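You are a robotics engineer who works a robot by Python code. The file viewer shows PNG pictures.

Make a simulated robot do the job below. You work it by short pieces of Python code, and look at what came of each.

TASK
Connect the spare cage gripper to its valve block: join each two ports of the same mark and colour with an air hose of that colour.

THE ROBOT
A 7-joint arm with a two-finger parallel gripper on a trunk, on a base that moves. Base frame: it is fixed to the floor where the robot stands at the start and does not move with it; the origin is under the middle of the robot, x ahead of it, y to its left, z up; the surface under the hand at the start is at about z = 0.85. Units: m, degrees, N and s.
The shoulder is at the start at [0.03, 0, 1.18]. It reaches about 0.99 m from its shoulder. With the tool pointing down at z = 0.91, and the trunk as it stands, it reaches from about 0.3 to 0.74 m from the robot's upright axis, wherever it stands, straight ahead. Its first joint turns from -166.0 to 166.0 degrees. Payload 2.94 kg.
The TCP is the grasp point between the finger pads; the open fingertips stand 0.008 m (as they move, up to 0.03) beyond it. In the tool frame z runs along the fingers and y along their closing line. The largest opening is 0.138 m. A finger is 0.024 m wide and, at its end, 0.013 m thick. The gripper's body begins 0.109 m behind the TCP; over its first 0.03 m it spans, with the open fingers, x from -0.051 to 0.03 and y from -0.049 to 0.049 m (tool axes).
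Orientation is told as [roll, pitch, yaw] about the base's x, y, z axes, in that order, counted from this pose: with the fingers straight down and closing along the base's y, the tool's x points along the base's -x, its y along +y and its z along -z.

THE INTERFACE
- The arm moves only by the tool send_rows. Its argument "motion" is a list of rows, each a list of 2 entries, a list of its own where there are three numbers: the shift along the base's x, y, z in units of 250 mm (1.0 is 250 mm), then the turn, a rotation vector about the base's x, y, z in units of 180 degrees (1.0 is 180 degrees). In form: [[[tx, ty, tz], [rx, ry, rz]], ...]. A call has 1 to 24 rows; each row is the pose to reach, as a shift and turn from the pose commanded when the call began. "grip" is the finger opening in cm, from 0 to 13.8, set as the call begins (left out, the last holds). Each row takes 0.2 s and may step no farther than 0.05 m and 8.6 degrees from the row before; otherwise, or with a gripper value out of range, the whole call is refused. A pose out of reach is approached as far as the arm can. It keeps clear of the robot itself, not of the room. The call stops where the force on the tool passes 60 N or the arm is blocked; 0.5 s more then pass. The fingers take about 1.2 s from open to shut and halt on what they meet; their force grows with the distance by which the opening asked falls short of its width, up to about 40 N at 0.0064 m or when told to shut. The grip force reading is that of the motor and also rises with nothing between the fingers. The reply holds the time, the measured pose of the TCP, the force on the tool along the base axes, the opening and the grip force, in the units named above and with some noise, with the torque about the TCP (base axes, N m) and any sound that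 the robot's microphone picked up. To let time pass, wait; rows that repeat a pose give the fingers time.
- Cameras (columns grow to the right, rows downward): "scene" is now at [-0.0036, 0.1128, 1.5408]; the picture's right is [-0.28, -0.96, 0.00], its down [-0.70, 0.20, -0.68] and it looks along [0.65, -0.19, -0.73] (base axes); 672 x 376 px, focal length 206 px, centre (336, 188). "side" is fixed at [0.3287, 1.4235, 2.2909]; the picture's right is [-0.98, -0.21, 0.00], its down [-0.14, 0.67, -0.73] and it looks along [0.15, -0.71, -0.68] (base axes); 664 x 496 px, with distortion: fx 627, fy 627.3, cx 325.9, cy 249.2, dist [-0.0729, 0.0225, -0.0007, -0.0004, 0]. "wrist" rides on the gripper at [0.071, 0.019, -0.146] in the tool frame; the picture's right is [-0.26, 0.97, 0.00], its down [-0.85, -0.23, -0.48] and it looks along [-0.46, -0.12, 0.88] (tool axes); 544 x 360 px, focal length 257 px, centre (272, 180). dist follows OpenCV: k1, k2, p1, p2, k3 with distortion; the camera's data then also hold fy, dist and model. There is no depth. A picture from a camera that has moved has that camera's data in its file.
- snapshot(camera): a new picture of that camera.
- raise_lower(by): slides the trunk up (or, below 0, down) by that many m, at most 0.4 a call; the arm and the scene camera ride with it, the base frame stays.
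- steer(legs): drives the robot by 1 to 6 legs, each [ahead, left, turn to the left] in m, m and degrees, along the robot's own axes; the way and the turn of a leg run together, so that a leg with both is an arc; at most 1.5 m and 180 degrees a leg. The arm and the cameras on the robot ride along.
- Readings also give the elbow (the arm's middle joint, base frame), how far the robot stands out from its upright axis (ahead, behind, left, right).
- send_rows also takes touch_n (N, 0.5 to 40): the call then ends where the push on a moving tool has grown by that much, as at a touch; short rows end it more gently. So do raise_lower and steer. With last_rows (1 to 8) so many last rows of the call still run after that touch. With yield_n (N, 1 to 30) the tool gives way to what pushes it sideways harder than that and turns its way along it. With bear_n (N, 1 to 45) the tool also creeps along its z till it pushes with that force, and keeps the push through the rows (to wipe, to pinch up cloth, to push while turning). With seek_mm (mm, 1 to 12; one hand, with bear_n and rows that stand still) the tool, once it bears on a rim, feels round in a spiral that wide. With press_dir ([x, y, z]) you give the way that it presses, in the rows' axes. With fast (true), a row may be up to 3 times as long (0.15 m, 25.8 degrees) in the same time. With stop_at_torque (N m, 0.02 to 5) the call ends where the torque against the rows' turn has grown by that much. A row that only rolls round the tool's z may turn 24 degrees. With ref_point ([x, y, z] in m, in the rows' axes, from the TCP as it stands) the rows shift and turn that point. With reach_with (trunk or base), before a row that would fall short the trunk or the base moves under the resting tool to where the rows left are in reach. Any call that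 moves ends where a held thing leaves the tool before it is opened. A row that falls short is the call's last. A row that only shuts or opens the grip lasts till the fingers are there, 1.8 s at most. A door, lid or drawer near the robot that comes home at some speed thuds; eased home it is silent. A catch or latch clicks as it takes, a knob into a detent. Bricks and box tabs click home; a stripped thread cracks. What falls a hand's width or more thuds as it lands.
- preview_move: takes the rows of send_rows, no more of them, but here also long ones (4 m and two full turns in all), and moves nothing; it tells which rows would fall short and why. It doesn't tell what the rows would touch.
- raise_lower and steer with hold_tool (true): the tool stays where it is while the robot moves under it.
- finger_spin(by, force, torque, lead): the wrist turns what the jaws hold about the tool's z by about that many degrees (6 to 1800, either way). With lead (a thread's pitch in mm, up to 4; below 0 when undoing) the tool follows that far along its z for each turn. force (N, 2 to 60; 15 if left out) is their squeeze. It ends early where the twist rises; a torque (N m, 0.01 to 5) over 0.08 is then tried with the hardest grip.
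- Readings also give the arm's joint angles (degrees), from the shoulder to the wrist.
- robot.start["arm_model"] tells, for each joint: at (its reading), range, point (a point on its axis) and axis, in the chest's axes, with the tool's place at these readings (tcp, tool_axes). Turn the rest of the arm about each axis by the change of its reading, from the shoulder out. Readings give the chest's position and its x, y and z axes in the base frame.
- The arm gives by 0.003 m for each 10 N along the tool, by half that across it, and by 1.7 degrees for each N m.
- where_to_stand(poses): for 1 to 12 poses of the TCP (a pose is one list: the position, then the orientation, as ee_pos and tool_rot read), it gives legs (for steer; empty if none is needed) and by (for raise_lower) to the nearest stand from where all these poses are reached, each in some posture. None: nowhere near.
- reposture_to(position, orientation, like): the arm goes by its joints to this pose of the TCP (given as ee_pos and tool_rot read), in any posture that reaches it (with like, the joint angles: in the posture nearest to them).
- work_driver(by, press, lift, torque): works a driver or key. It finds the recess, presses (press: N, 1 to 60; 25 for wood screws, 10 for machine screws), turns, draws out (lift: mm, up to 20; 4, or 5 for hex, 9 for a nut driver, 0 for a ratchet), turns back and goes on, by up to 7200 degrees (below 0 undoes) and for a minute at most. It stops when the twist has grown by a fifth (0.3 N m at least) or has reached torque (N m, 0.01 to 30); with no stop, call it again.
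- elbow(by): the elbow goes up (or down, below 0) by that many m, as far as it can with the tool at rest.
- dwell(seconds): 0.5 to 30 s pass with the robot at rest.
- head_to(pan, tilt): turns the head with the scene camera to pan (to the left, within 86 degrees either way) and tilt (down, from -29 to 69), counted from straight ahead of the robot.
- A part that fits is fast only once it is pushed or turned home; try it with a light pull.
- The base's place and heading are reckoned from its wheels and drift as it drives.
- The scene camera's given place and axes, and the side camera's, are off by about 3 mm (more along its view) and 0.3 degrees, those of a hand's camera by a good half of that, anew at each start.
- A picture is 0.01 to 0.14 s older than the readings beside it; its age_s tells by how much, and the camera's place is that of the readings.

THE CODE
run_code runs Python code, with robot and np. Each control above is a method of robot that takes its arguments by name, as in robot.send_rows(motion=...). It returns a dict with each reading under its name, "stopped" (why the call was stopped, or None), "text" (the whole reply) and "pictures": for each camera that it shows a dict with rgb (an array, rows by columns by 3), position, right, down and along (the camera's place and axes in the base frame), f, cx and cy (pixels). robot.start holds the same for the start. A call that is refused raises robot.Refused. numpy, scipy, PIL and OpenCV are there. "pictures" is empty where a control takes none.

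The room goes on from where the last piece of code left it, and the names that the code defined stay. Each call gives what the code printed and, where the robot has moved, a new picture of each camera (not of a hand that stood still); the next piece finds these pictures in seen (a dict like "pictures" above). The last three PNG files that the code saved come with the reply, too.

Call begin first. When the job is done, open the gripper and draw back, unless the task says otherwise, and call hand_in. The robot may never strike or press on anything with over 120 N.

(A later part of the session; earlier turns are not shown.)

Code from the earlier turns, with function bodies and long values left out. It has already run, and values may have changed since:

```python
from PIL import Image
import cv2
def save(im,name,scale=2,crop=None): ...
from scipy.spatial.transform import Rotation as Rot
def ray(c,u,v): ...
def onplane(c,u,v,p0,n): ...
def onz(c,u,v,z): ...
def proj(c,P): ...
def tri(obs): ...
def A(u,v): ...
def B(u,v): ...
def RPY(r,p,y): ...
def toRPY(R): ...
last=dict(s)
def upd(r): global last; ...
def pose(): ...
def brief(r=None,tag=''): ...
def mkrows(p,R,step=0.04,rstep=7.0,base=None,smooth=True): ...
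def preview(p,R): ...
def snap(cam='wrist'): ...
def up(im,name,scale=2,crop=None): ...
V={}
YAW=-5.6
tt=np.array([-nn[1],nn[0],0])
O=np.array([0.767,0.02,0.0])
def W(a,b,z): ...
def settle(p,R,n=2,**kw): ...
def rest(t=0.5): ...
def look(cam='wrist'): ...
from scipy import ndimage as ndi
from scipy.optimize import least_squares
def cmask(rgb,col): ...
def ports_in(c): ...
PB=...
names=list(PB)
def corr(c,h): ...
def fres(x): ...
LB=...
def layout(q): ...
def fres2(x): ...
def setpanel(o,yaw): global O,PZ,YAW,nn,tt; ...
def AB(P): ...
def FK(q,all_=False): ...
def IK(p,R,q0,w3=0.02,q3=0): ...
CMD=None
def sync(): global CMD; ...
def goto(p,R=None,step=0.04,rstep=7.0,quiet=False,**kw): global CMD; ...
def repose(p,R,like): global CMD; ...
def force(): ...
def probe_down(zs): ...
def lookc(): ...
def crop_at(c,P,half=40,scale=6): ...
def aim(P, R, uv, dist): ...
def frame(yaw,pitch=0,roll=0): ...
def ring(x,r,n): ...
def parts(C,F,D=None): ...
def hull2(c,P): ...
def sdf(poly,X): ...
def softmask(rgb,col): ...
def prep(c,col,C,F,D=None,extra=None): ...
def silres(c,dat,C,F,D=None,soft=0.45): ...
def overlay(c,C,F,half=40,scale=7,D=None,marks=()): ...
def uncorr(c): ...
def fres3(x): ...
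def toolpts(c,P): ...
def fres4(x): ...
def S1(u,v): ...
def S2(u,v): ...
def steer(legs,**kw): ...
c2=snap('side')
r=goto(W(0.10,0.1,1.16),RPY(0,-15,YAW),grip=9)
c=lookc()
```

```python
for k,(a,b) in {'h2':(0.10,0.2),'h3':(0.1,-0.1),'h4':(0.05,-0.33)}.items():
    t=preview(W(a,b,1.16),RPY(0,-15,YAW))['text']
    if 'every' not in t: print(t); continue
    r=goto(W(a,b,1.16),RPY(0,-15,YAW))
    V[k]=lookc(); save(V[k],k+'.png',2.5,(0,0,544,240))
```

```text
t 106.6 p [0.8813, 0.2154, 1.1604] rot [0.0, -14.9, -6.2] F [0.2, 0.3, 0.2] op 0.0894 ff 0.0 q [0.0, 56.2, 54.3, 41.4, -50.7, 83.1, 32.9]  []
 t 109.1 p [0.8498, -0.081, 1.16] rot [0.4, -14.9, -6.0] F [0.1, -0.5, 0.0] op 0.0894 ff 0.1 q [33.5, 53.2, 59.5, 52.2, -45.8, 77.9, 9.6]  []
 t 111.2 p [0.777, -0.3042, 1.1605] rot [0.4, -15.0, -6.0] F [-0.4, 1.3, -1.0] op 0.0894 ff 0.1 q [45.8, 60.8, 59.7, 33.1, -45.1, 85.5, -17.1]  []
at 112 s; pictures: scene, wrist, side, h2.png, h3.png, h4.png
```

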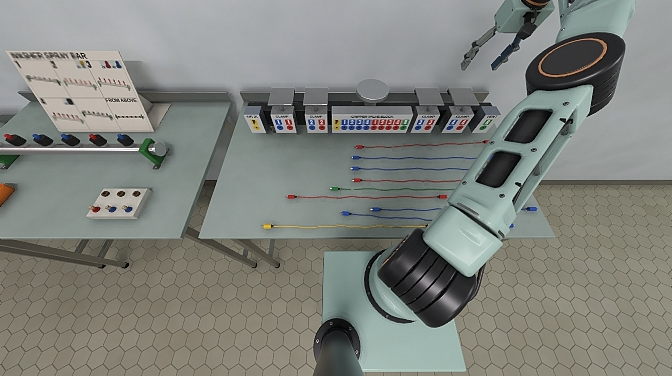

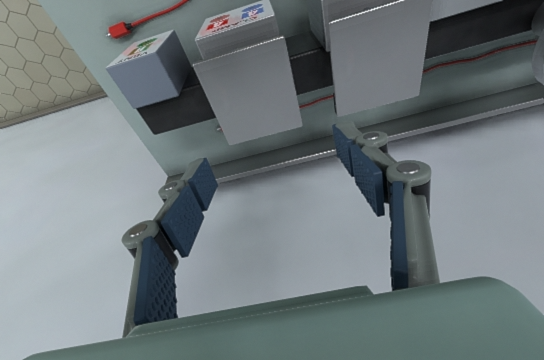

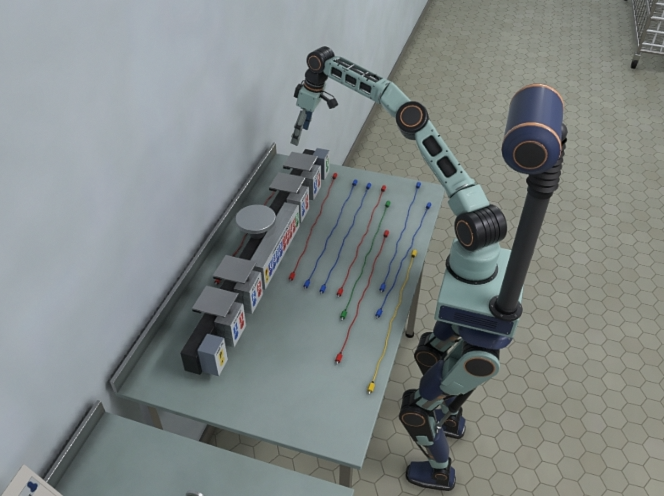

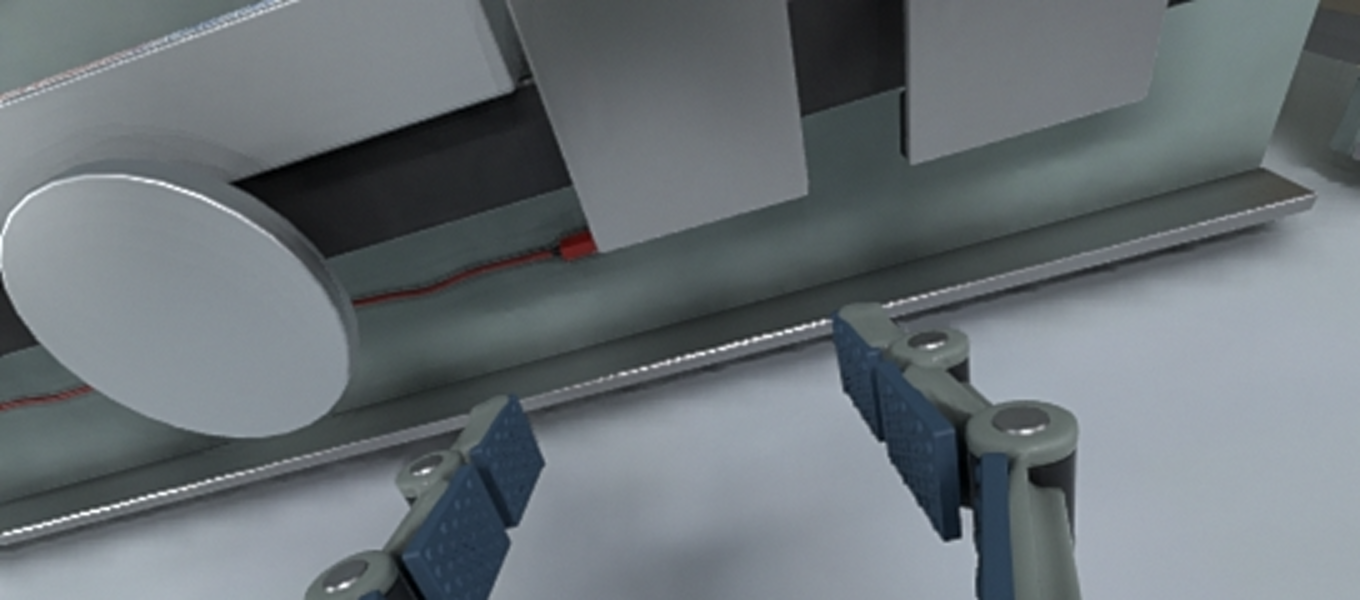

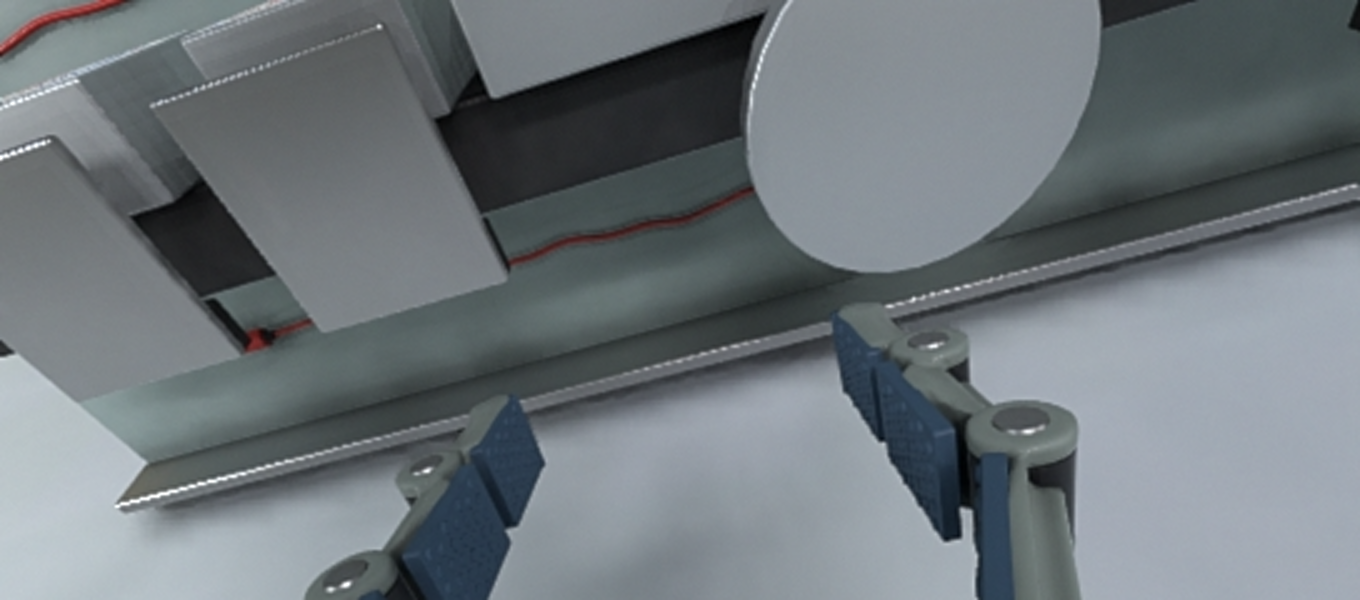

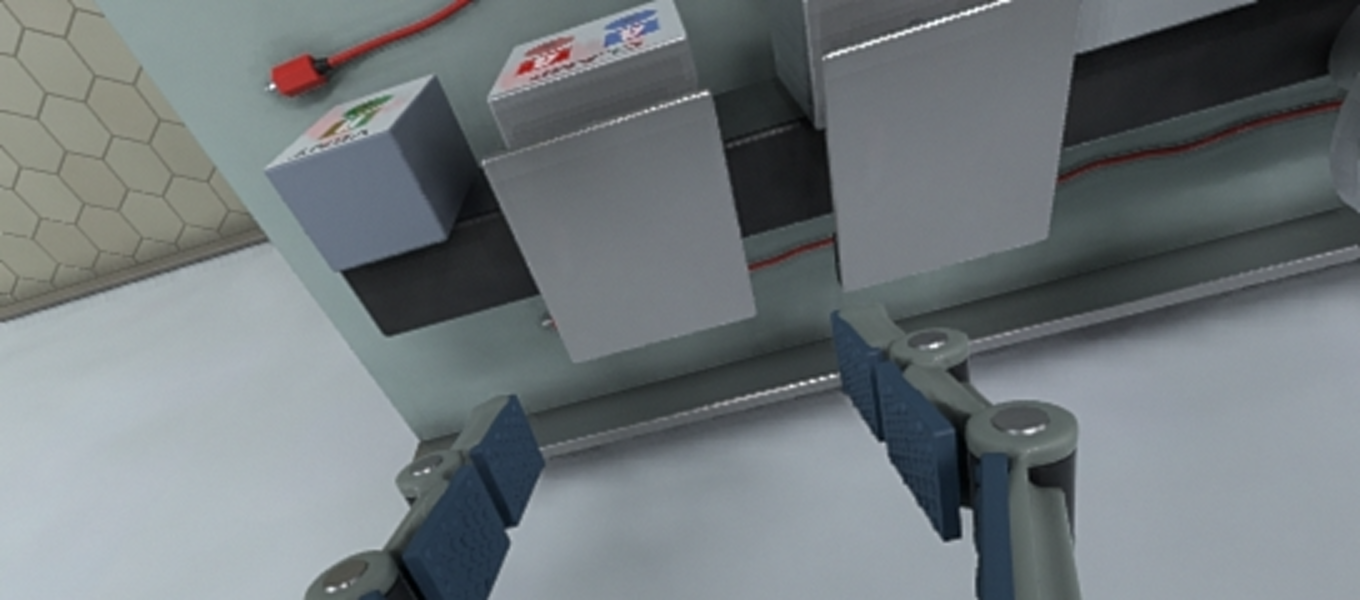

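```python
def H(k,u,v): return (V[k],(u+.5)/2.5-.5,(v+.5)/2.5-.5)
def HU(k,u,v): return (V[k],543-((u+.5)/2.5-.5),359-((v+.5)/2.5-.5))
def T(n,o): P,e=tri(o);print(n,AB(P),e)
T('plate2 rear right',[HU('h1',527,716),H('h2',600,253)])
T('plate2 rear left',[HU('h1',297,779),H('h2',807,193)])
T('plate3 rear left',[H('h3',507,280),H('h4',1049,237)])
T('plate3 rear right',[H('h3',322,333),H('h4',845,290)])
T('plate3 front right',[H('h3',151,105),H('h4',824,56)])
T('plate4 rear right',[H('h3',80,402),H('h4',573,362)])
T('valve top rear left',[HU('h1',604,888),H('h2',513,91)])
T('valve top rear right',[HU('h1',1288,670),H('h3',492,97)])
T('lip',[H('h3',116,508),B(345,38)])
print('plugL',AB(onz(*HU('h1',641,695),0.857)),'plugR',AB(onz(*H('h3',255,342),0.857)),AB(onz(*H('h4',545,322),0.857)))
for z in (0.95,0.96,0.97):
    print('beam rear',z,AB(onz(*HU('h1',545,787),z)),AB(onz(*H('h2',900,89),z)),AB(onz(*H('h4',386,337),z)),AB(onz(*B(70,668),z)))
print('lip foot',AB(onz(*H('h2',1262,167),0.85)),AB(onz(*H('h3',147,464),0.85)))
for k,pts in {'h2':[(2,250),(130,175),(350,350),(260,437)],'h3':[(750,120),(880,272),(1100,30)]}.items():
    print([AB(onz(*H(k,*p),1.04)).round(3) for p in pts])
print([AB(onz(*HU('h1',*p),1.04)).round(3) for p in [(793,630),(915,514),(1132,700),(1010,812)]])
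print('wall',AB(onz(*H('h4',270,242),0.08)),AB(onz(*H('h4',0,322),0.08)),AB(onz(*H('h4',0,300),0.0)))
print('hose',[AB(onz(*H('h3',*p),0.852)).round(3) for p in [(520,262),(600,238),(680,218),(750,190)]],[AB(onz(*H('h2',*p),0.852)).round(3) for p in [(360,302),(420,292),(500,265)]])
save(snap('side'),'a.png',3,(60,60,400,480))
```

```text
plate2 rear right [0.1101 0.1718 1.0232] [0.0013, 0.0013]
plate2 rear left [0.1091 0.2602 1.0255] [0.0006, 0.0006]
plate3 rear left [ 0.1103 -0.1693  1.0247] [0.0003, 0.0003]
plate3 rear right [ 0.1108 -0.2583  1.024 ] [0.0005, 0.0005]
plate3 front right [ 0.0146 -0.2579  1.0238] [0.0003, 0.0003]
plate4 rear right [ 0.1131 -0.3902  1.0204] [0.0002, 0.0002]
valve top rear left [0.05   0.1557 0.9907] [0.0009, 0.0009]
valve top rear right [ 0.05   -0.1531  0.9886] [0.0008, 0.0008]
lip [ 0.3044 -0.6748  0.8441] [0.0029, 0.0029]
plugL [0.1749 0.1293 0.857 ] plugR [ 0.1798 -0.4234  0.857 ] [ 0.1772 -0.4459  0.857 ]
beam rear 0.95 [0.1047 0.1812 0.95  ] [0.1069 0.3216 0.95  ] [ 0.109 -0.508  0.95 ] [0.1059 0.4813 0.95  ]
beam rear 0.96 [0.1013 0.1793 0.96  ] [0.1035 0.3185 0.96  ] [ 0.1041 -0.5021  0.96  ] [0.1008 0.4877 0.96  ]
beam rear 0.97 [0.098  0.1775 0.97  ] [0.1001 0.3154 0.97  ] [ 0.0992 -0.4962  0.97  ] [0.0957 0.4941 0.97  ]
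lip foot [0.2603 0.5989 0.85  ] [ 0.2612 -0.5955  0.85  ]
[array([ 0.04 , -0.036,  1.04 ]), array([0.03 , 0.029, 1.04 ]), array([0.115, 0.057, 1.04 ]), array([ 0.146, -0.01 ,  1.04 ])]
[array([ 0.072, -0.058,  1.04 ]), array([ 0.144, -0.016,  1.04 ]), array([0.076, 0.06 , 1.04 ])]
[array([0.106, 0.06 , 1.04 ]), array([ 0.143, -0.013,  1.04 ]), array([ 0.045, -0.046,  1.04 ]), array([0.025, 0.016, 1.04 ])]
wall [ 0.292 -1.11   0.08 ] [ 0.2881 -1.7095  0.08  ] [ 0.2705 -1.7563  0.    ]
hose [array([ 0.179, -0.214,  0.852]), array([ 0.178, -0.155,  0.852]), array([ 0.18 , -0.098,  0.852]), array([ 0.174, -0.048,  0.852])] [array([ 0.175, -0.037,  0.852]), array([0.18 , 0.008, 0.852]), array([0.177, 0.071, 0.852])]
at 112 s; pictures: a.png
```

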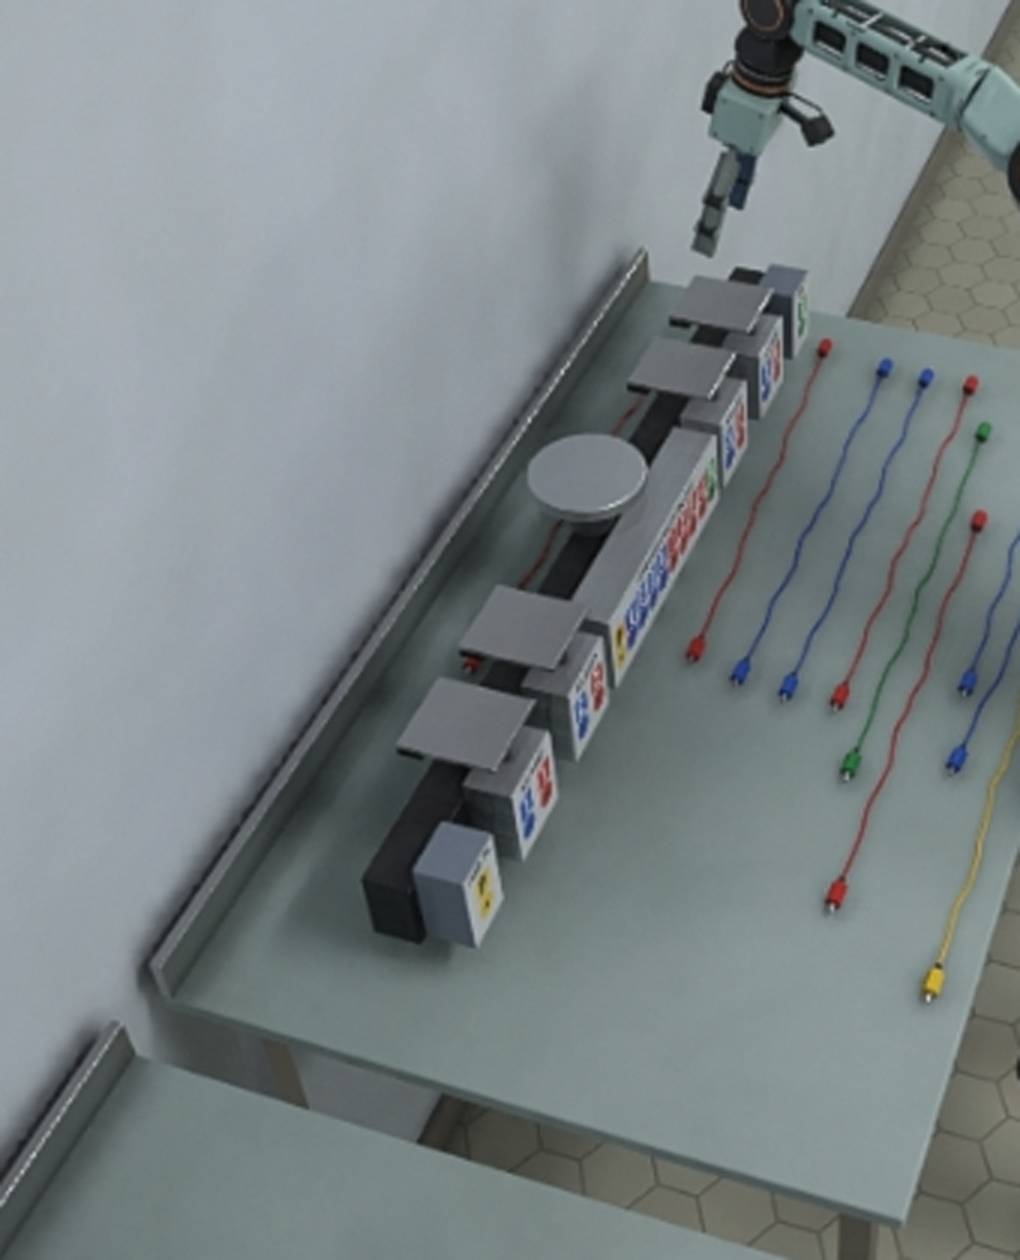

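```python
goto(W(-0.08,0.0,1.16),RPY(0,-10,YAW))
r=steer([[0,0.10,0]])
for i in range(3):
    r=steer([[0.02,0,0]])
save(snap('side'),'b.png',3,(330,170,620,496))
```

```text
t 113.9 p [0.6826, 0.0384, 1.1605] rot [-0.2, -10.0, -5.7] F [0.6, 0.1, 0.7] op 0.0894 ff 0.0 q [54.3, 29.1, 72.8, 97.7, -33.6, 66.1, 25.8]  []
steer [[0, 0.1, 0]] dt 1.4 None [0.1588, 0.2048, -5.9] AB [-0.6185  0.1121  0.    ]
steer [[0.02, 0, 0]] dt 1.2 None [0.1789, 0.1966, -6.1] AB [-0.5976  0.1061  0.    ]
steer [[0.02, 0, 0]] dt 1.0 None [0.1989, 0.1972, -6.1] AB [-0.5778  0.1088  0.    ]
steer [[0.02, 0, 0]] dt 1.1 None [0.2231, 0.1989, -6.1] AB [-0.5539  0.113   0.    ]
at 121 s; pictures: scene, wrist, side, b.png
```

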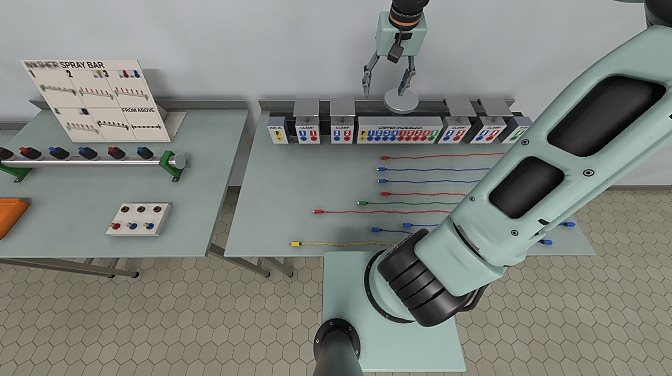

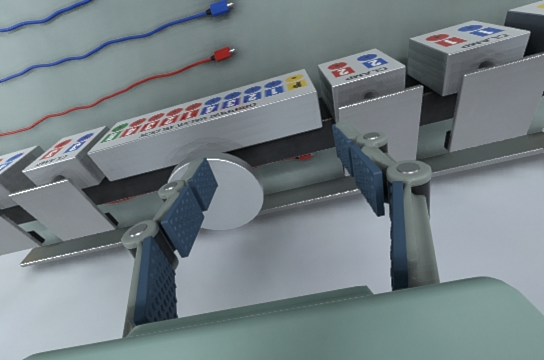

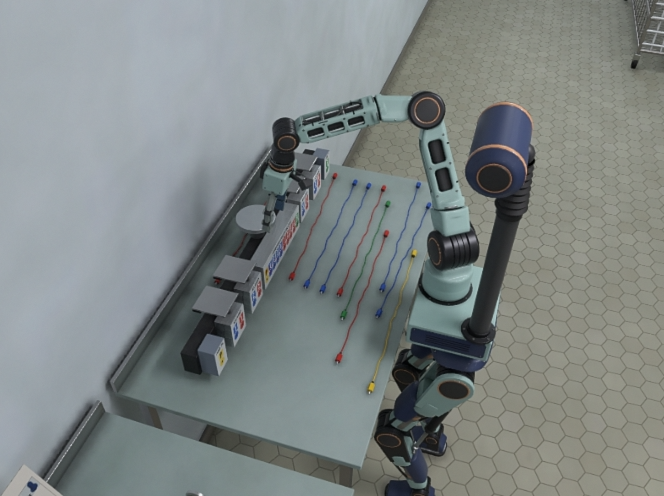

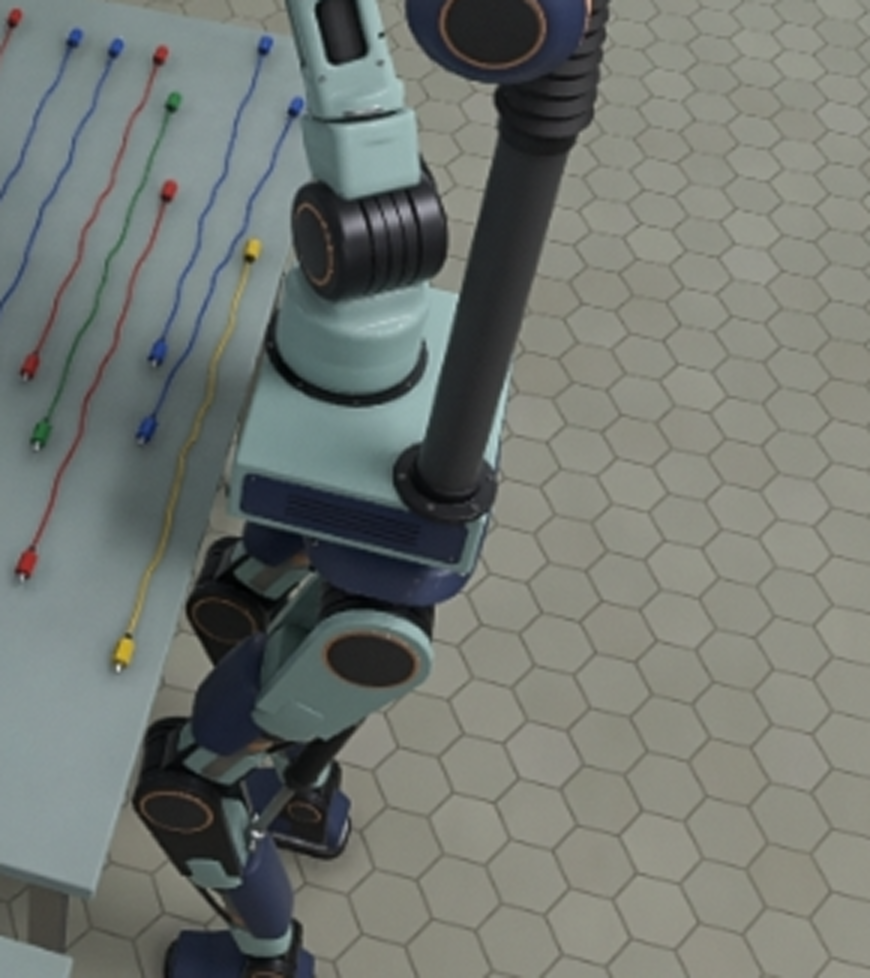

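```python
def port(k): return W(0,LB[k],PZ)
def match(c,tol=0.016):
    out=[]
    for col,x,y,ox,oy,d in ports_in(c):
        P=onz(c,ox,oy,PZ)
        ks=[k for k in names if PB[k][0]==col]
        k=min(ks,key=lambda k:np.linalg.norm(port(k)-P))
        if np.linalg.norm(port(k)-P)<tol: out.append((k,ox,oy))
    return out
def locate(cs,tol=0.016,syaw=0.7):
    ob=[(c,k,u,v) for c in cs for k,u,v in match(c,tol)]
    if not ob: print('no ports'); return
    o0=O.copy();y0=YAW
    def f(x):
        y=np.radians(y0+x[2]);t=np.array([-np.sin(y),np.cos(y),0]);o=o0+[x[0],x[1],PZ]
        return np.r_[np.ravel([proj(c,o+LB[k]*t)-[u,v] for c,k,u,v in ob])/0.5,x[0]/0.02,x[1]/0.02,x[2]/syaw]
    so=least_squares(f,np.zeros(3),loss='soft_l1',x_scale=[.001,.001,.1])
    setpanel(o0+[so.x[0],so.x[1],PZ],y0+so.x[2])
    print('locate',[k for c,k,u,v in ob],'d',so.x,'rms',round(float(np.std(so.fun[:-3])*0.5),2))
goto(W(-0.1,0.1,1.12),RPY(0,-10,YAW),grip=10)
goto(W(-0.09,0.1,1.0),RPY(0,-10,YAW))
c=lookc(); locate([c])
for lean in (0,3,5):
    R=Rot.from_rotvec(-tt*np.radians(lean)).as_matrix()@RPY(0,0,YAW-90)
    print(lean,R[:,2],preview(W(0.175,0.129,0.852)-R[:,2]*0.029,R)['text'])
```

```text
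t 121.6 p [0.6729, 0.1388, 1.1217] rot [-0.1, -10.1, -6.0] F [0.5, -0.1, 0.4] op 0.0995 ff 0.0 q [74.4, 20.2, 85.2, 116.8, -27.2, 54.0, 23.3]  []
 t 122.9 p [0.6814, 0.1384, 1.0007] rot [-0.1, -9.9, -5.9] F [-0.6, 1.1, 0.0] op 0.0995 ff 0.0 q [52.3, 29.7, 61.1, 123.3, -44.2, 39.3, 37.2]  []
locate ['c1r', 'vb1', 'vb2', 'vb3', 'vb4', 'c3b', 'vP'] d [ 0.0021  0.0041 -0.0131] rms 0.18
0 [ 0.  0. -1.] every row is in reach
3 [ 0.052  -0.0055 -0.9986] every row is in reach
5 [ 0.0867 -0.0092 -0.9962] every row is in reach
at 123 s; pictures: scene, wrist, side
```

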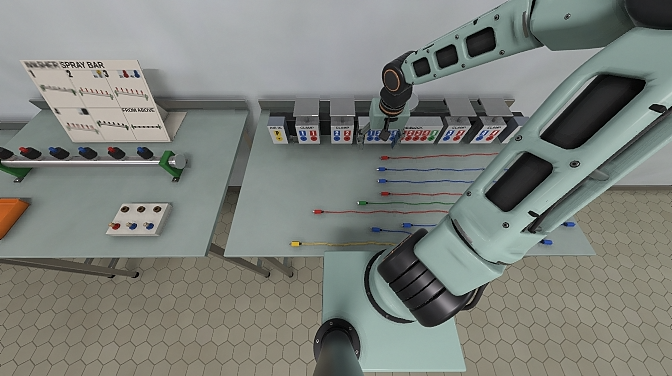

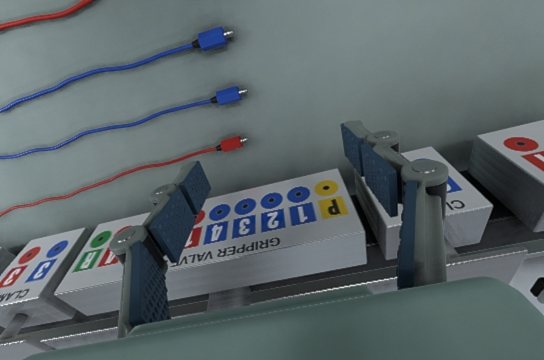

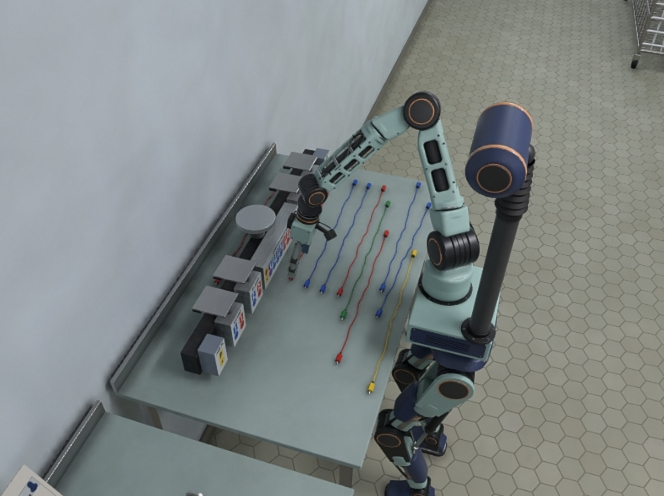

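```python
ZP=0.8569
def fitplug(cs,col,C0,yaw0,show='a.png',roll=0,freeroll=False):
    x=np.array([C0[0],C0[1],yaw0,roll],float)
    def un(x): return np.array([x[0],x[1],ZP]),frame(x[2],0,x[3] if freeroll else roll)
    for soft in (2.5,1.2,0.5,0.45):
        dat=[prep(v,col,*un(x)) for v in cs]
        so=least_squares(lambda x:np.concatenate([silres(v,d,*un(x),soft=soft) for v,d in zip(cs,dat) if d is not None]+[[(x[3]-roll)/30]]),x,x_scale=[.001,.001,3,5]);x=so.x
    C,F=un(x)
    print('plug',AB(C),'yaw rel',round(x[2]-YAW,1),'roll',round(x[3],1),'cost',round(so.cost,1))
    if show: Image.fromarray(np.hstack([overlay(v,C,F,scale=5) for v in cs])).save(show)
    return C,x[2]
def blob(c,col,Pguess,rad=0.04):
    m=cmask(c['rgb'],col)
    dist=np.linalg.norm(np.array(Pguess)-c['position']);k=max(3,int(0.009*c['f']/dist))|1
    m2=cv2.morphologyEx(m.astype(np.uint8),cv2.MORPH_OPEN,cv2.getStructuringElement(cv2.MORPH_ELLIPSE,(k,k)))
    lab,n=ndi.label(m2);best=None
    for i in range(1,n+1):
        y,x=ndi.center_of_mass(lab==i);P=onz(c,x,y,ZP);d=np.linalg.norm(P-Pguess)
        if d<rad and (best is None or d<best[0]): best=(d,P)
    return None if best is None else best[1]
goto(W(-0.06,0.13,1.13),RPY(0,0,YAW-45),grip=3.6)
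goto(W(0.165,0.13,1.11),RPY(0,0,YAW-90))
goto(W(0.175,0.13,0.98))
c=lookc();brief()
P=blob(c,'r',W(0.175,0.129,ZP));print(AB(P))
C,py=fitplug([c],'r',P,YAW+90)
```

```text
t 125.2 p [0.7184, 0.1672, 1.1314] rot [0.1, 0.2, -51.0] F [-0.6, -0.1, -0.3] op 0.0361 ff 0.4 q [42.0, 25.9, 58.8, 98.0, -23.1, 69.6, 67.4]  []
!! off by [-0.0086  0.002   0.0016]
time: 127.2
ee_pos: [0.9333, 0.1461, 1.1116]
tool_rot: [-0.1, 0.3, -94.6]
force: [-0.5, -0.3, 0.9]
torque: [-0.05, -0.03, -0.02]
opening: 0.0361
finger_force: 0.0
joint angles: [1.3, 69.0, 35.7, 11.3, -33.4, 101.8, 94.1]
elbow: [0.5959, 0.1691, 1.2842]
out of reach, approached as far as the arm can: row 7 (row 7: the arm is stretched; short by 0.007 m and 1.0 degrees)
joints allow a turn about the tool's z of: [80.0, -270.0]
trunk travel left (down, up): [-0.4, 0.053]
robot x, y, heading: [0.2232, 0.1989, -6.1]
stands out: [0.761, 0.283, 0.283, 0.283]
chest position: [0.2207, 0.195, 1.182]
chest axes: [[0.9944, -0.106, 0.0004], [0.106, 0.9944, 0.0001], [-0.0004, -0.0001, 1.0]]
head pan, tilt: [0.0, 60.0]
 t 127.2 p [0.9333, 0.1461, 1.1116] rot [-0.1, 0.3, -94.6] F [-0.5, -0.3, 0.9] op 0.0361 ff 0.0 q [1.3, 69.0, 35.7, 11.3, -33.4, 101.8, 94.1]  ['out of reach, approached as far as the arm can: row 7 (row 7: the arm is stretched; short by 0.007 m and 1.0 degrees)']
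!! off by [-0.0089  0.0004  0.0017]
time: 128.4
ee_pos: [0.943, 0.1434, 0.9817]
tool_rot: [-0.1, 0.2, -94.6]
force: [0.4, -0.5, -0.2]
torque: [0.0, -0.03, 0.0]
opening: 0.0361
finger_force: 0.1
joint angles: [7.8, 69.4, 34.3, 35.5, -32.1, 80.7, 100.0]
elbow: [0.5915, 0.1285, 1.2808]
joints allow a turn about the tool's z of: [80.0, -280.0]
trunk travel left (down, up): [-0.4, 0.053]
robot x, y, heading: [0.2232, 0.1989, -6.1]
stands out: [0.771, 0.283, 0.283, 0.283]
chest position: [0.221, 0.1951, 1.1815]
chest axes: [[0.9944, -0.106, 0.0002], [0.106, 0.9944, 0.0], [-0.0002, 0.0, 1.0]]
head pan, tilt: [0.0, 60.0]
 t 128.4 p [0.943, 0.1434, 0.9817] rot [-0.1, 0.2, -94.6] F [0.4, -0.5, -0.2] op 0.0361 ff 0.1 q [7.8, 69.4, 34.3, 35.5, -32.1, 80.7, 100.0]  []
 t 128.9 p [0.9433, 0.1432, 0.9818] rot [0.0, 0.2, -94.6] F [0.0, -0.8, 0.2] op 0.0361 ff 0.0 q [7.8, 69.3, 34.3, 35.6, -32.1, 80.6, 100.0]  []
[0.173  0.1272 0.8569]
plug [0.1729 0.1271 0.8569] yaw rel 90.3 roll 0.0 cost 4.1
at 129 s; pictures: scene, wrist, side, a.png
```

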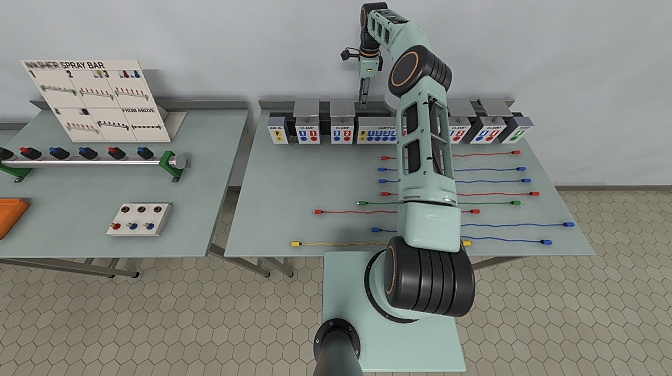

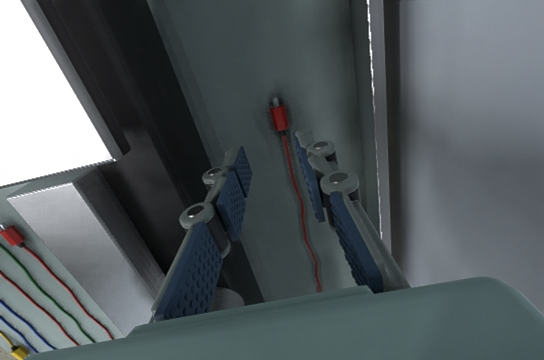

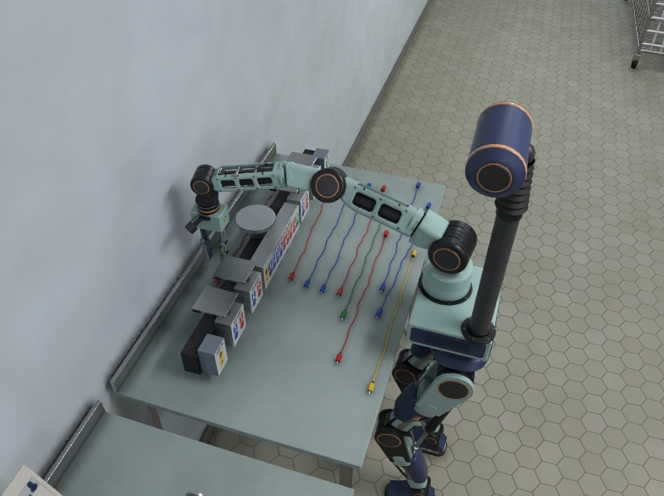

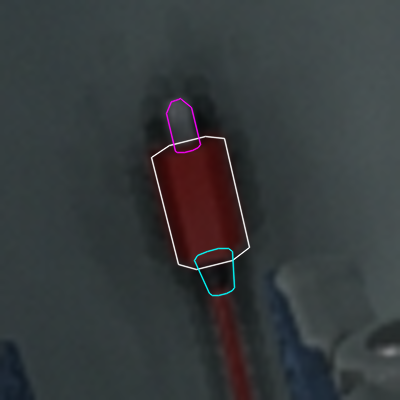

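```python
def goto(p,R=None,step=0.04,rstep=7.0,quiet=False,**kw):
    global CMD
    if CMD is None: sync()
    if R is None: R=CMD[1]
    p=np.array(p,float)
    rows=mkrows(p,R,step,rstep,base=CMD)
    while rows:
        part=rows[:24]
        r=upd(robot.send_rows(motion=part,**kw))
        if r['stopped']:
            sync(); break
        if 'out of reach' in r['text']:
            print('!!',[l for l in r['text'].split('\n') if 'out of reach' in l]); sync(); break
        CMD=(CMD[0]+np.array(part[-1][0])*0.25,Rot.from_rotvec(np.array(part[-1][1])*180,degrees=True).as_matrix()@CMD[1])
        rows=mkrows(p,R,step,rstep,base=CMD) if len(rows)>24 else []
    if np.linalg.norm(pose()[0]-CMD[0])>0.008: print('!! off by',pose()[0]-CMD[0])
    if not quiet or r['stopped']: brief(r)
    return r
STD=('time','ee_pos','tool_rot','force','torque','opening','finger_force','joint angles','elbow','joints allow','trunk travel','robot x','stands out','chest','head pan')
def extra(r): return [l for l in r['text'].split('\n') if not l.startswith(STD)]
def brief(r=None,tag=''):
    r=r or last
    e=toRPY(RPY(*r['tool_rot']))
    print(tag,'t',r['time'],'ab',AB(r['ee_pos']),'rot',r['tool_rot'],'F',r['force'],'op',r['opening'],'ff',r['finger_force'],'q',[int(x) for x in r['joint angles']],*extra(r))
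def fine(p,R,n=3,tol=0.0004):
    # closed loop on the measured pose (free air only)
    for i in range(n):
        rest(); sync(); p1,R1=CMD
        if np.linalg.norm(p1-p)<tol and np.linalg.norm(Rot.from_matrix(R@R1.T).as_rotvec(degrees=True))<0.3: return
        r=goto(p,R,quiet=True)
        if r['stopped']: return
    rest()
def grip(cm):
    r=upd(robot.send_rows(motion=[[[0,0,0],[0,0,0]]],grip=cm)); return r
Rg=RPY(0,0,py-180)
pg=np.array([C[0],C[1],0.881])
fine(pg+[0,0,0.07],Rg); brief()
r=goto(pg+[0,0,0.02],Rg,step=0.005,touch_n=5)
if not r['stopped']:
    fine(pg+[0,0,0.02],Rg)
    c=lookc(); C,py=fitplug([c],'r',C,py)
```

```text
t 132.4 ab [0.1735 0.1261 0.9524] rot [0.0, -0.1, -95.4] F [-0.1, 0.3, 0.5] op 0.0361 ff 0.1 q [6, 72, 33, 32, -32, 79, 100] mean force: [-0.03, -0.15, 0.16]
 t 135.0 ab [0.1731 0.125  0.9009] rot [-0.1, -0.1, -95.4] F [0.4, 0.5, -0.2] op 0.0361 ff 0.1 q [7, 76, 35, 33, -35, 75, 101]
plug [0.1742 0.1272 0.8569] yaw rel 89.8 roll 0.0 cost 2.9
at 139 s; pictures: scene, wrist, side, a.png
```

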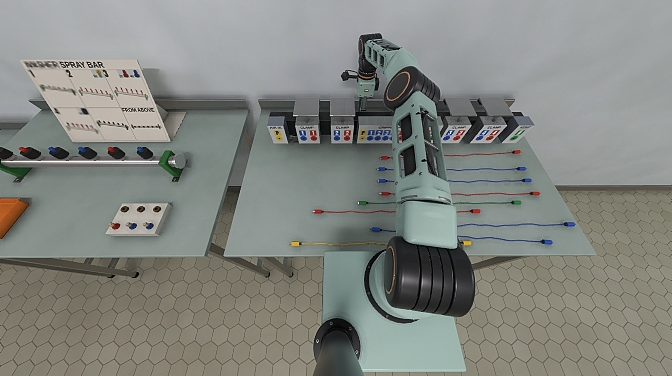

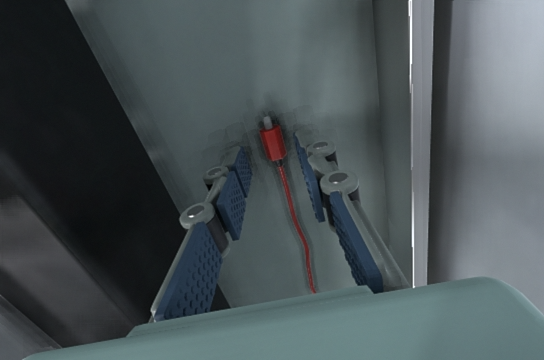

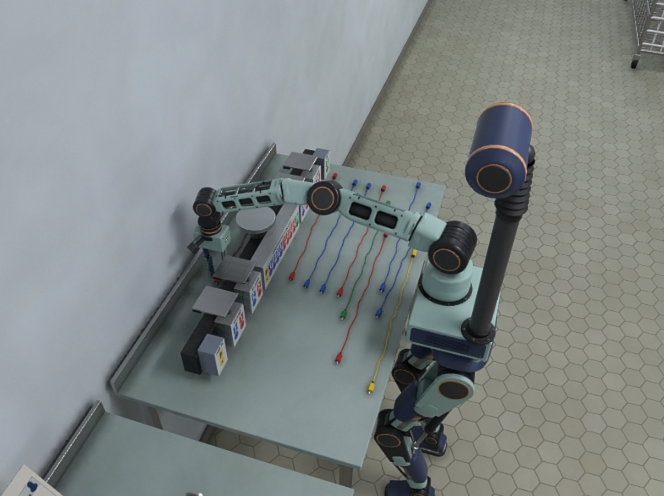

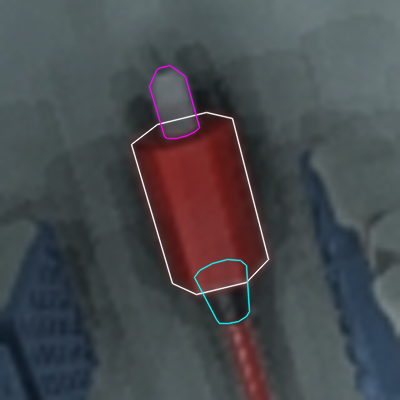

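```python
brief()
pg=np.array([C[0],C[1],0.8808])
r=goto(pg,Rg,step=0.004,touch_n=4)
rest();brief()
r=grip(0);brief(r);rest();brief()
c=lookc(); save(c,'a.png',8,(215,95,335,195))
r=goto(CMD[0]+[0,0,0.04],step=0.01)
c=lookc(); save(c,'b.png',8,(215,95,335,195))
```

```text
t 139.0 ab [0.1724 0.1262 0.9009] rot [0.1, 0.0, -95.9] F [0.3, 0.4, -0.1] op 0.0361 ff 0.1 q [7, 76, 34, 34, -35, 74, 101] mean force: [-0.07, -0.08, -0.03]
 t 140.6 ab [0.1736 0.1283 0.8802] rot [0.0, 0.0, -95.9] F [-0.3, 0.1, 0.7] op 0.0361 ff 0.0 q [7, 78, 34, 32, -35, 74, 101]
 t 141.1 ab [0.1736 0.1279 0.8804] rot [0.1, 0.0, -95.9] F [-0.3, -0.2, 0.7] op 0.0361 ff 0.1 q [7, 78, 34, 32, -35, 74, 101] mean force: [-0.13, 0.08, -0.32]
 t 141.8 ab [0.1736 0.1279 0.8804] rot [0.1, 0.0, -95.9] F [0.9, 0.0, -0.3] op 0.0158 ff 39.2 q [7, 78, 34, 32, -35, 74, 101] mean force: [0.34, -0.17, -0.2]
 t 142.3 ab [0.1736 0.1279 0.8803] rot [0.1, 0.0, -95.9] F [0.0, 0.9, 0.5] op 0.0158 ff 39.2 q [7, 78, 34, 32, -35, 74, 101] mean force: [-0.34, 0.39, -0.01]
 t 144.3 ab [0.174  0.1253 0.921 ] rot [0.1, 0.0, -95.9] F [0.0, 0.6, 0.2] op 0.0158 ff 39.8 q [7, 75, 34, 32, -34, 77, 101]
at 145 s; pictures: scene, wrist, side, a.png, b.png
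```

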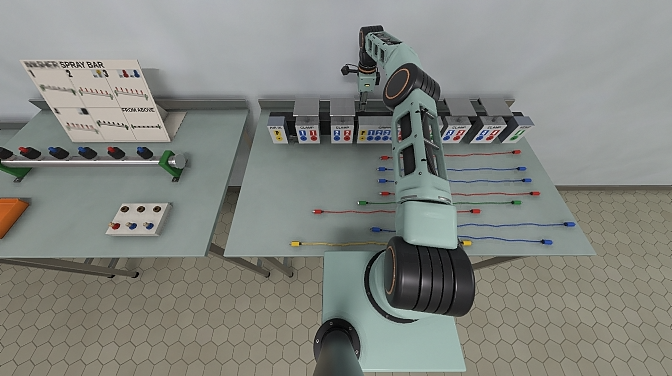

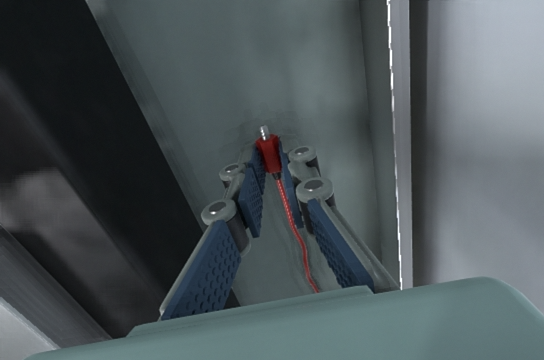

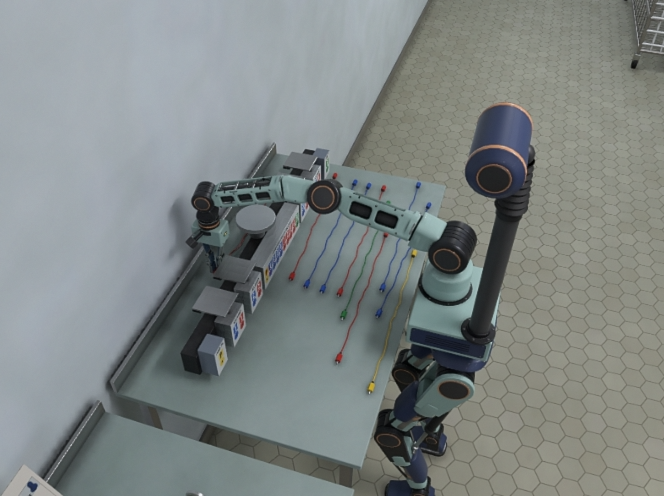

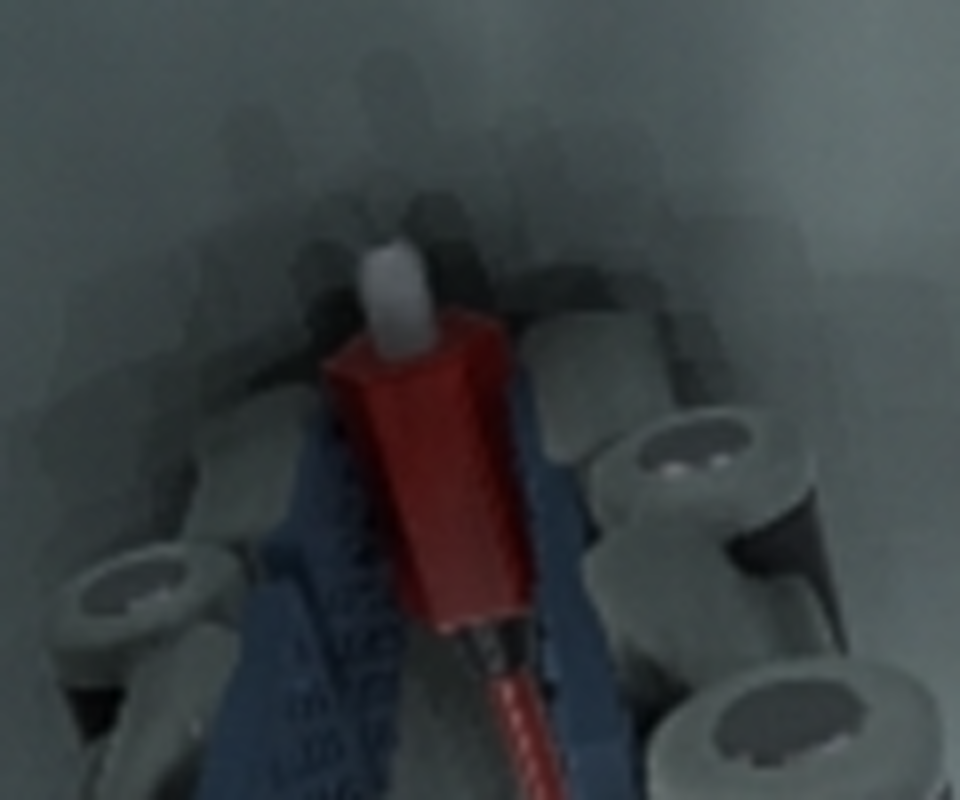

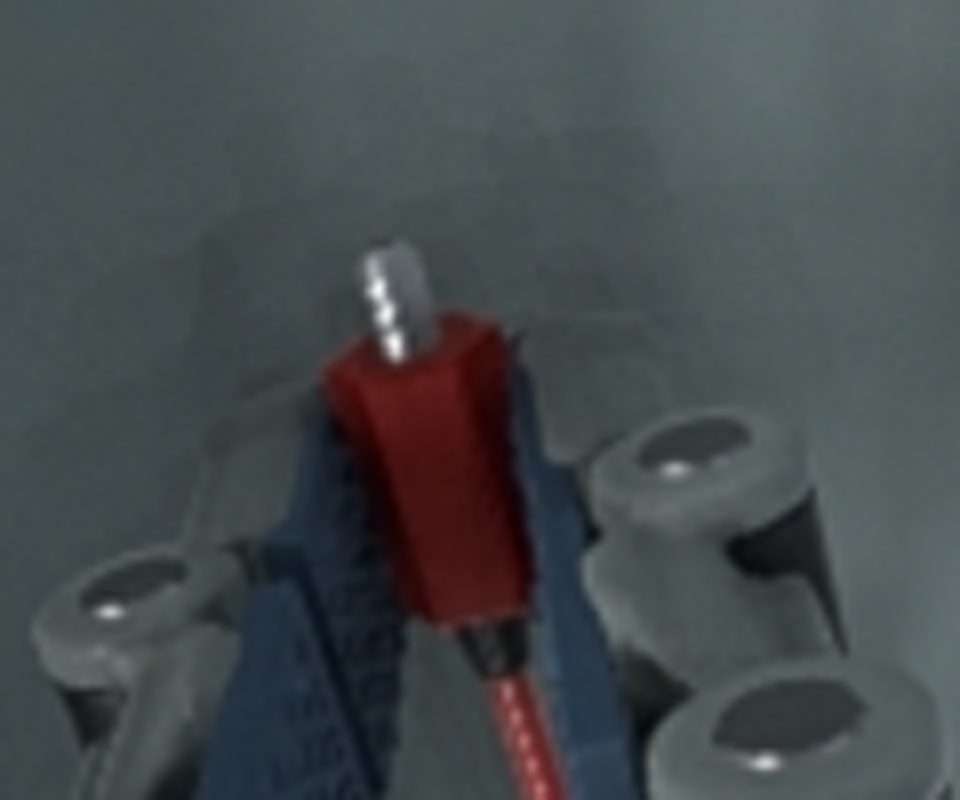

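```python
def leanR(lean,R): return Rot.from_rotvec(-tt*np.radians(lean)).as_matrix()@R
for a,b,z,lean in [(0.174,0.128,1.02,0),(0.174,0.128,1.15,18),(0.174,0.128,1.30,38)]:
    R=leanR(lean,Rg);p=W(a,b,z)-R[:,2]*0.023+[0,0,-0.023]
    t=preview(p,R)['text']
    if 'every' not in t: print(t);break
    r=goto(p,R,step=0.02,rstep=4)
    if r['stopped']: break
upd(robot.head_to(pan=0,tilt=35))
save(snap('side'),'a.png',2.5,(100,0,500,400))
```

```text
t 146.4 ab [0.1727 0.1269 1.0194] rot [-0.3, 0.1, -96.0] F [-0.3, -0.2, 0.1] op 0.0158 ff 39.7 q [4, 71, 33, 21, -31, 90, 97]
 t 148.3 ab [0.1656 0.1276 1.1475] rot [17.7, 0.0, -95.6] F [0.1, 0.3, -1.2] op 0.0158 ff 40.1 q [17, 45, 39, 59, -32, 66, 107]
 t 150.5 ab [0.1602 0.1285 1.2944] rot [37.8, -0.2, -95.9] F [0.4, -0.7, -0.8] op 0.0158 ff 39.8 q [26, 27, 44, 71, -31, 52, 110]
at 152 s; pictures: scene, wrist, side, a.png
```

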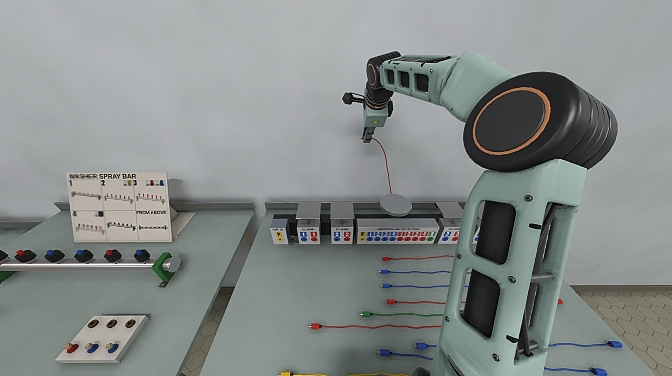

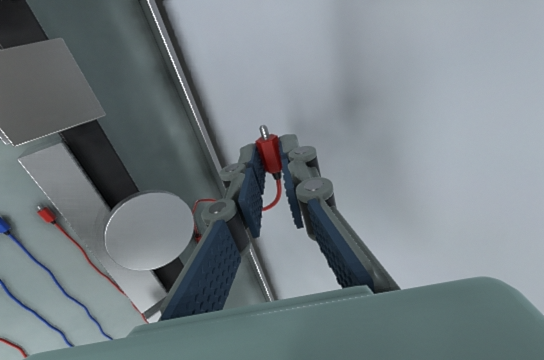

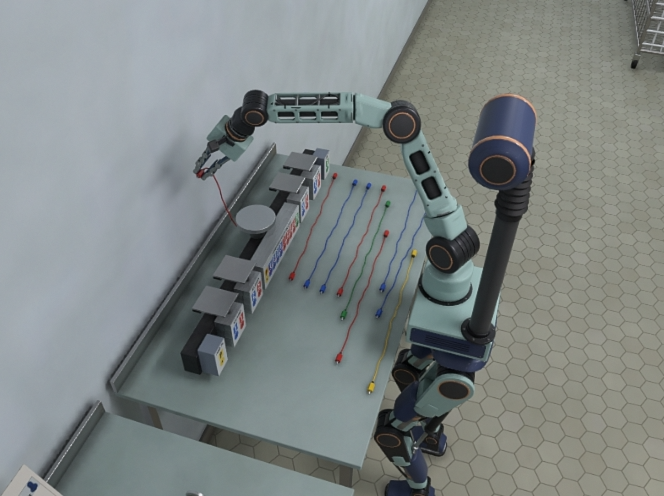

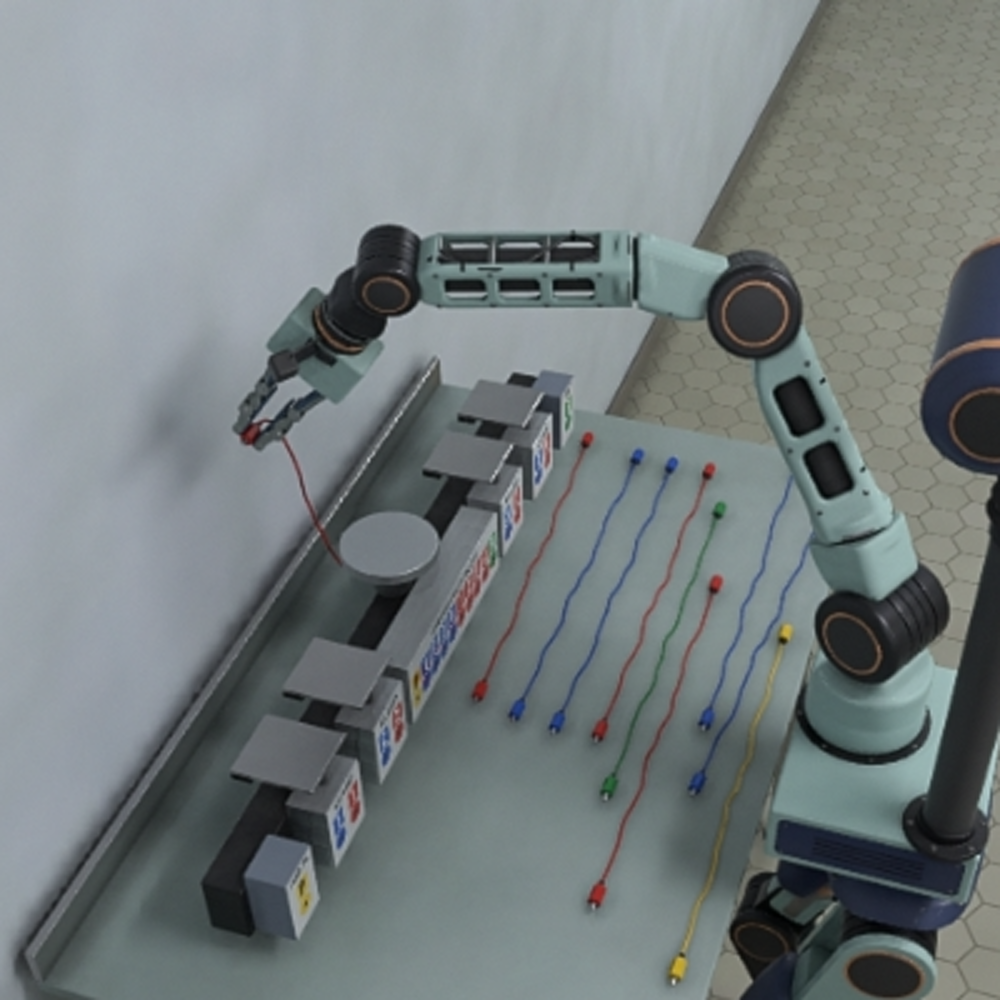

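```python
for a,b,z,lean in [(0.174,0.17,1.40,50),(0.174,0.18,1.5,62),(0.17,0.18,1.62,75)]:
    R=leanR(lean,Rg);p=W(a,b,z)-R[:,2]*0.023
    t=preview(p,R)['text']
    if 'every' not in t: print(t);break
    r=goto(p,R,step=0.015,rstep=3)
    if r['stopped']: break
rest(1.5)
save(snap('side'),'a.png',2.5,(50,0,450,400));save(snap('scene'),'b.png',3,(200,0,520,300))
```

```text
t 154.2 ab [0.1553 0.1688 1.4137] rot [49.9, -0.1, -96.1] F [0.4, 0.5, -0.9] op 0.0158 ff 40.1 q [21, 20, 43, 66, -31, 50, 113]
 t 156.4 ab [0.155  0.1785 1.5103] rot [62.1, -0.1, -96.0] F [-0.2, 1.0, -1.3] op 0.0158 ff 40.0 q [21, 16, 44, 63, -34, 45, 115]
 t 158.8 ab [0.1475 0.1787 1.6258] rot [74.7, -0.2, -96.0] F [0.5, -0.6, 0.4] op 0.0158 ff 39.6 q [18, 15, 42, 53, -37, 43, 114]
at 162 s; pictures: scene, wrist, side, a.png, b.png
```

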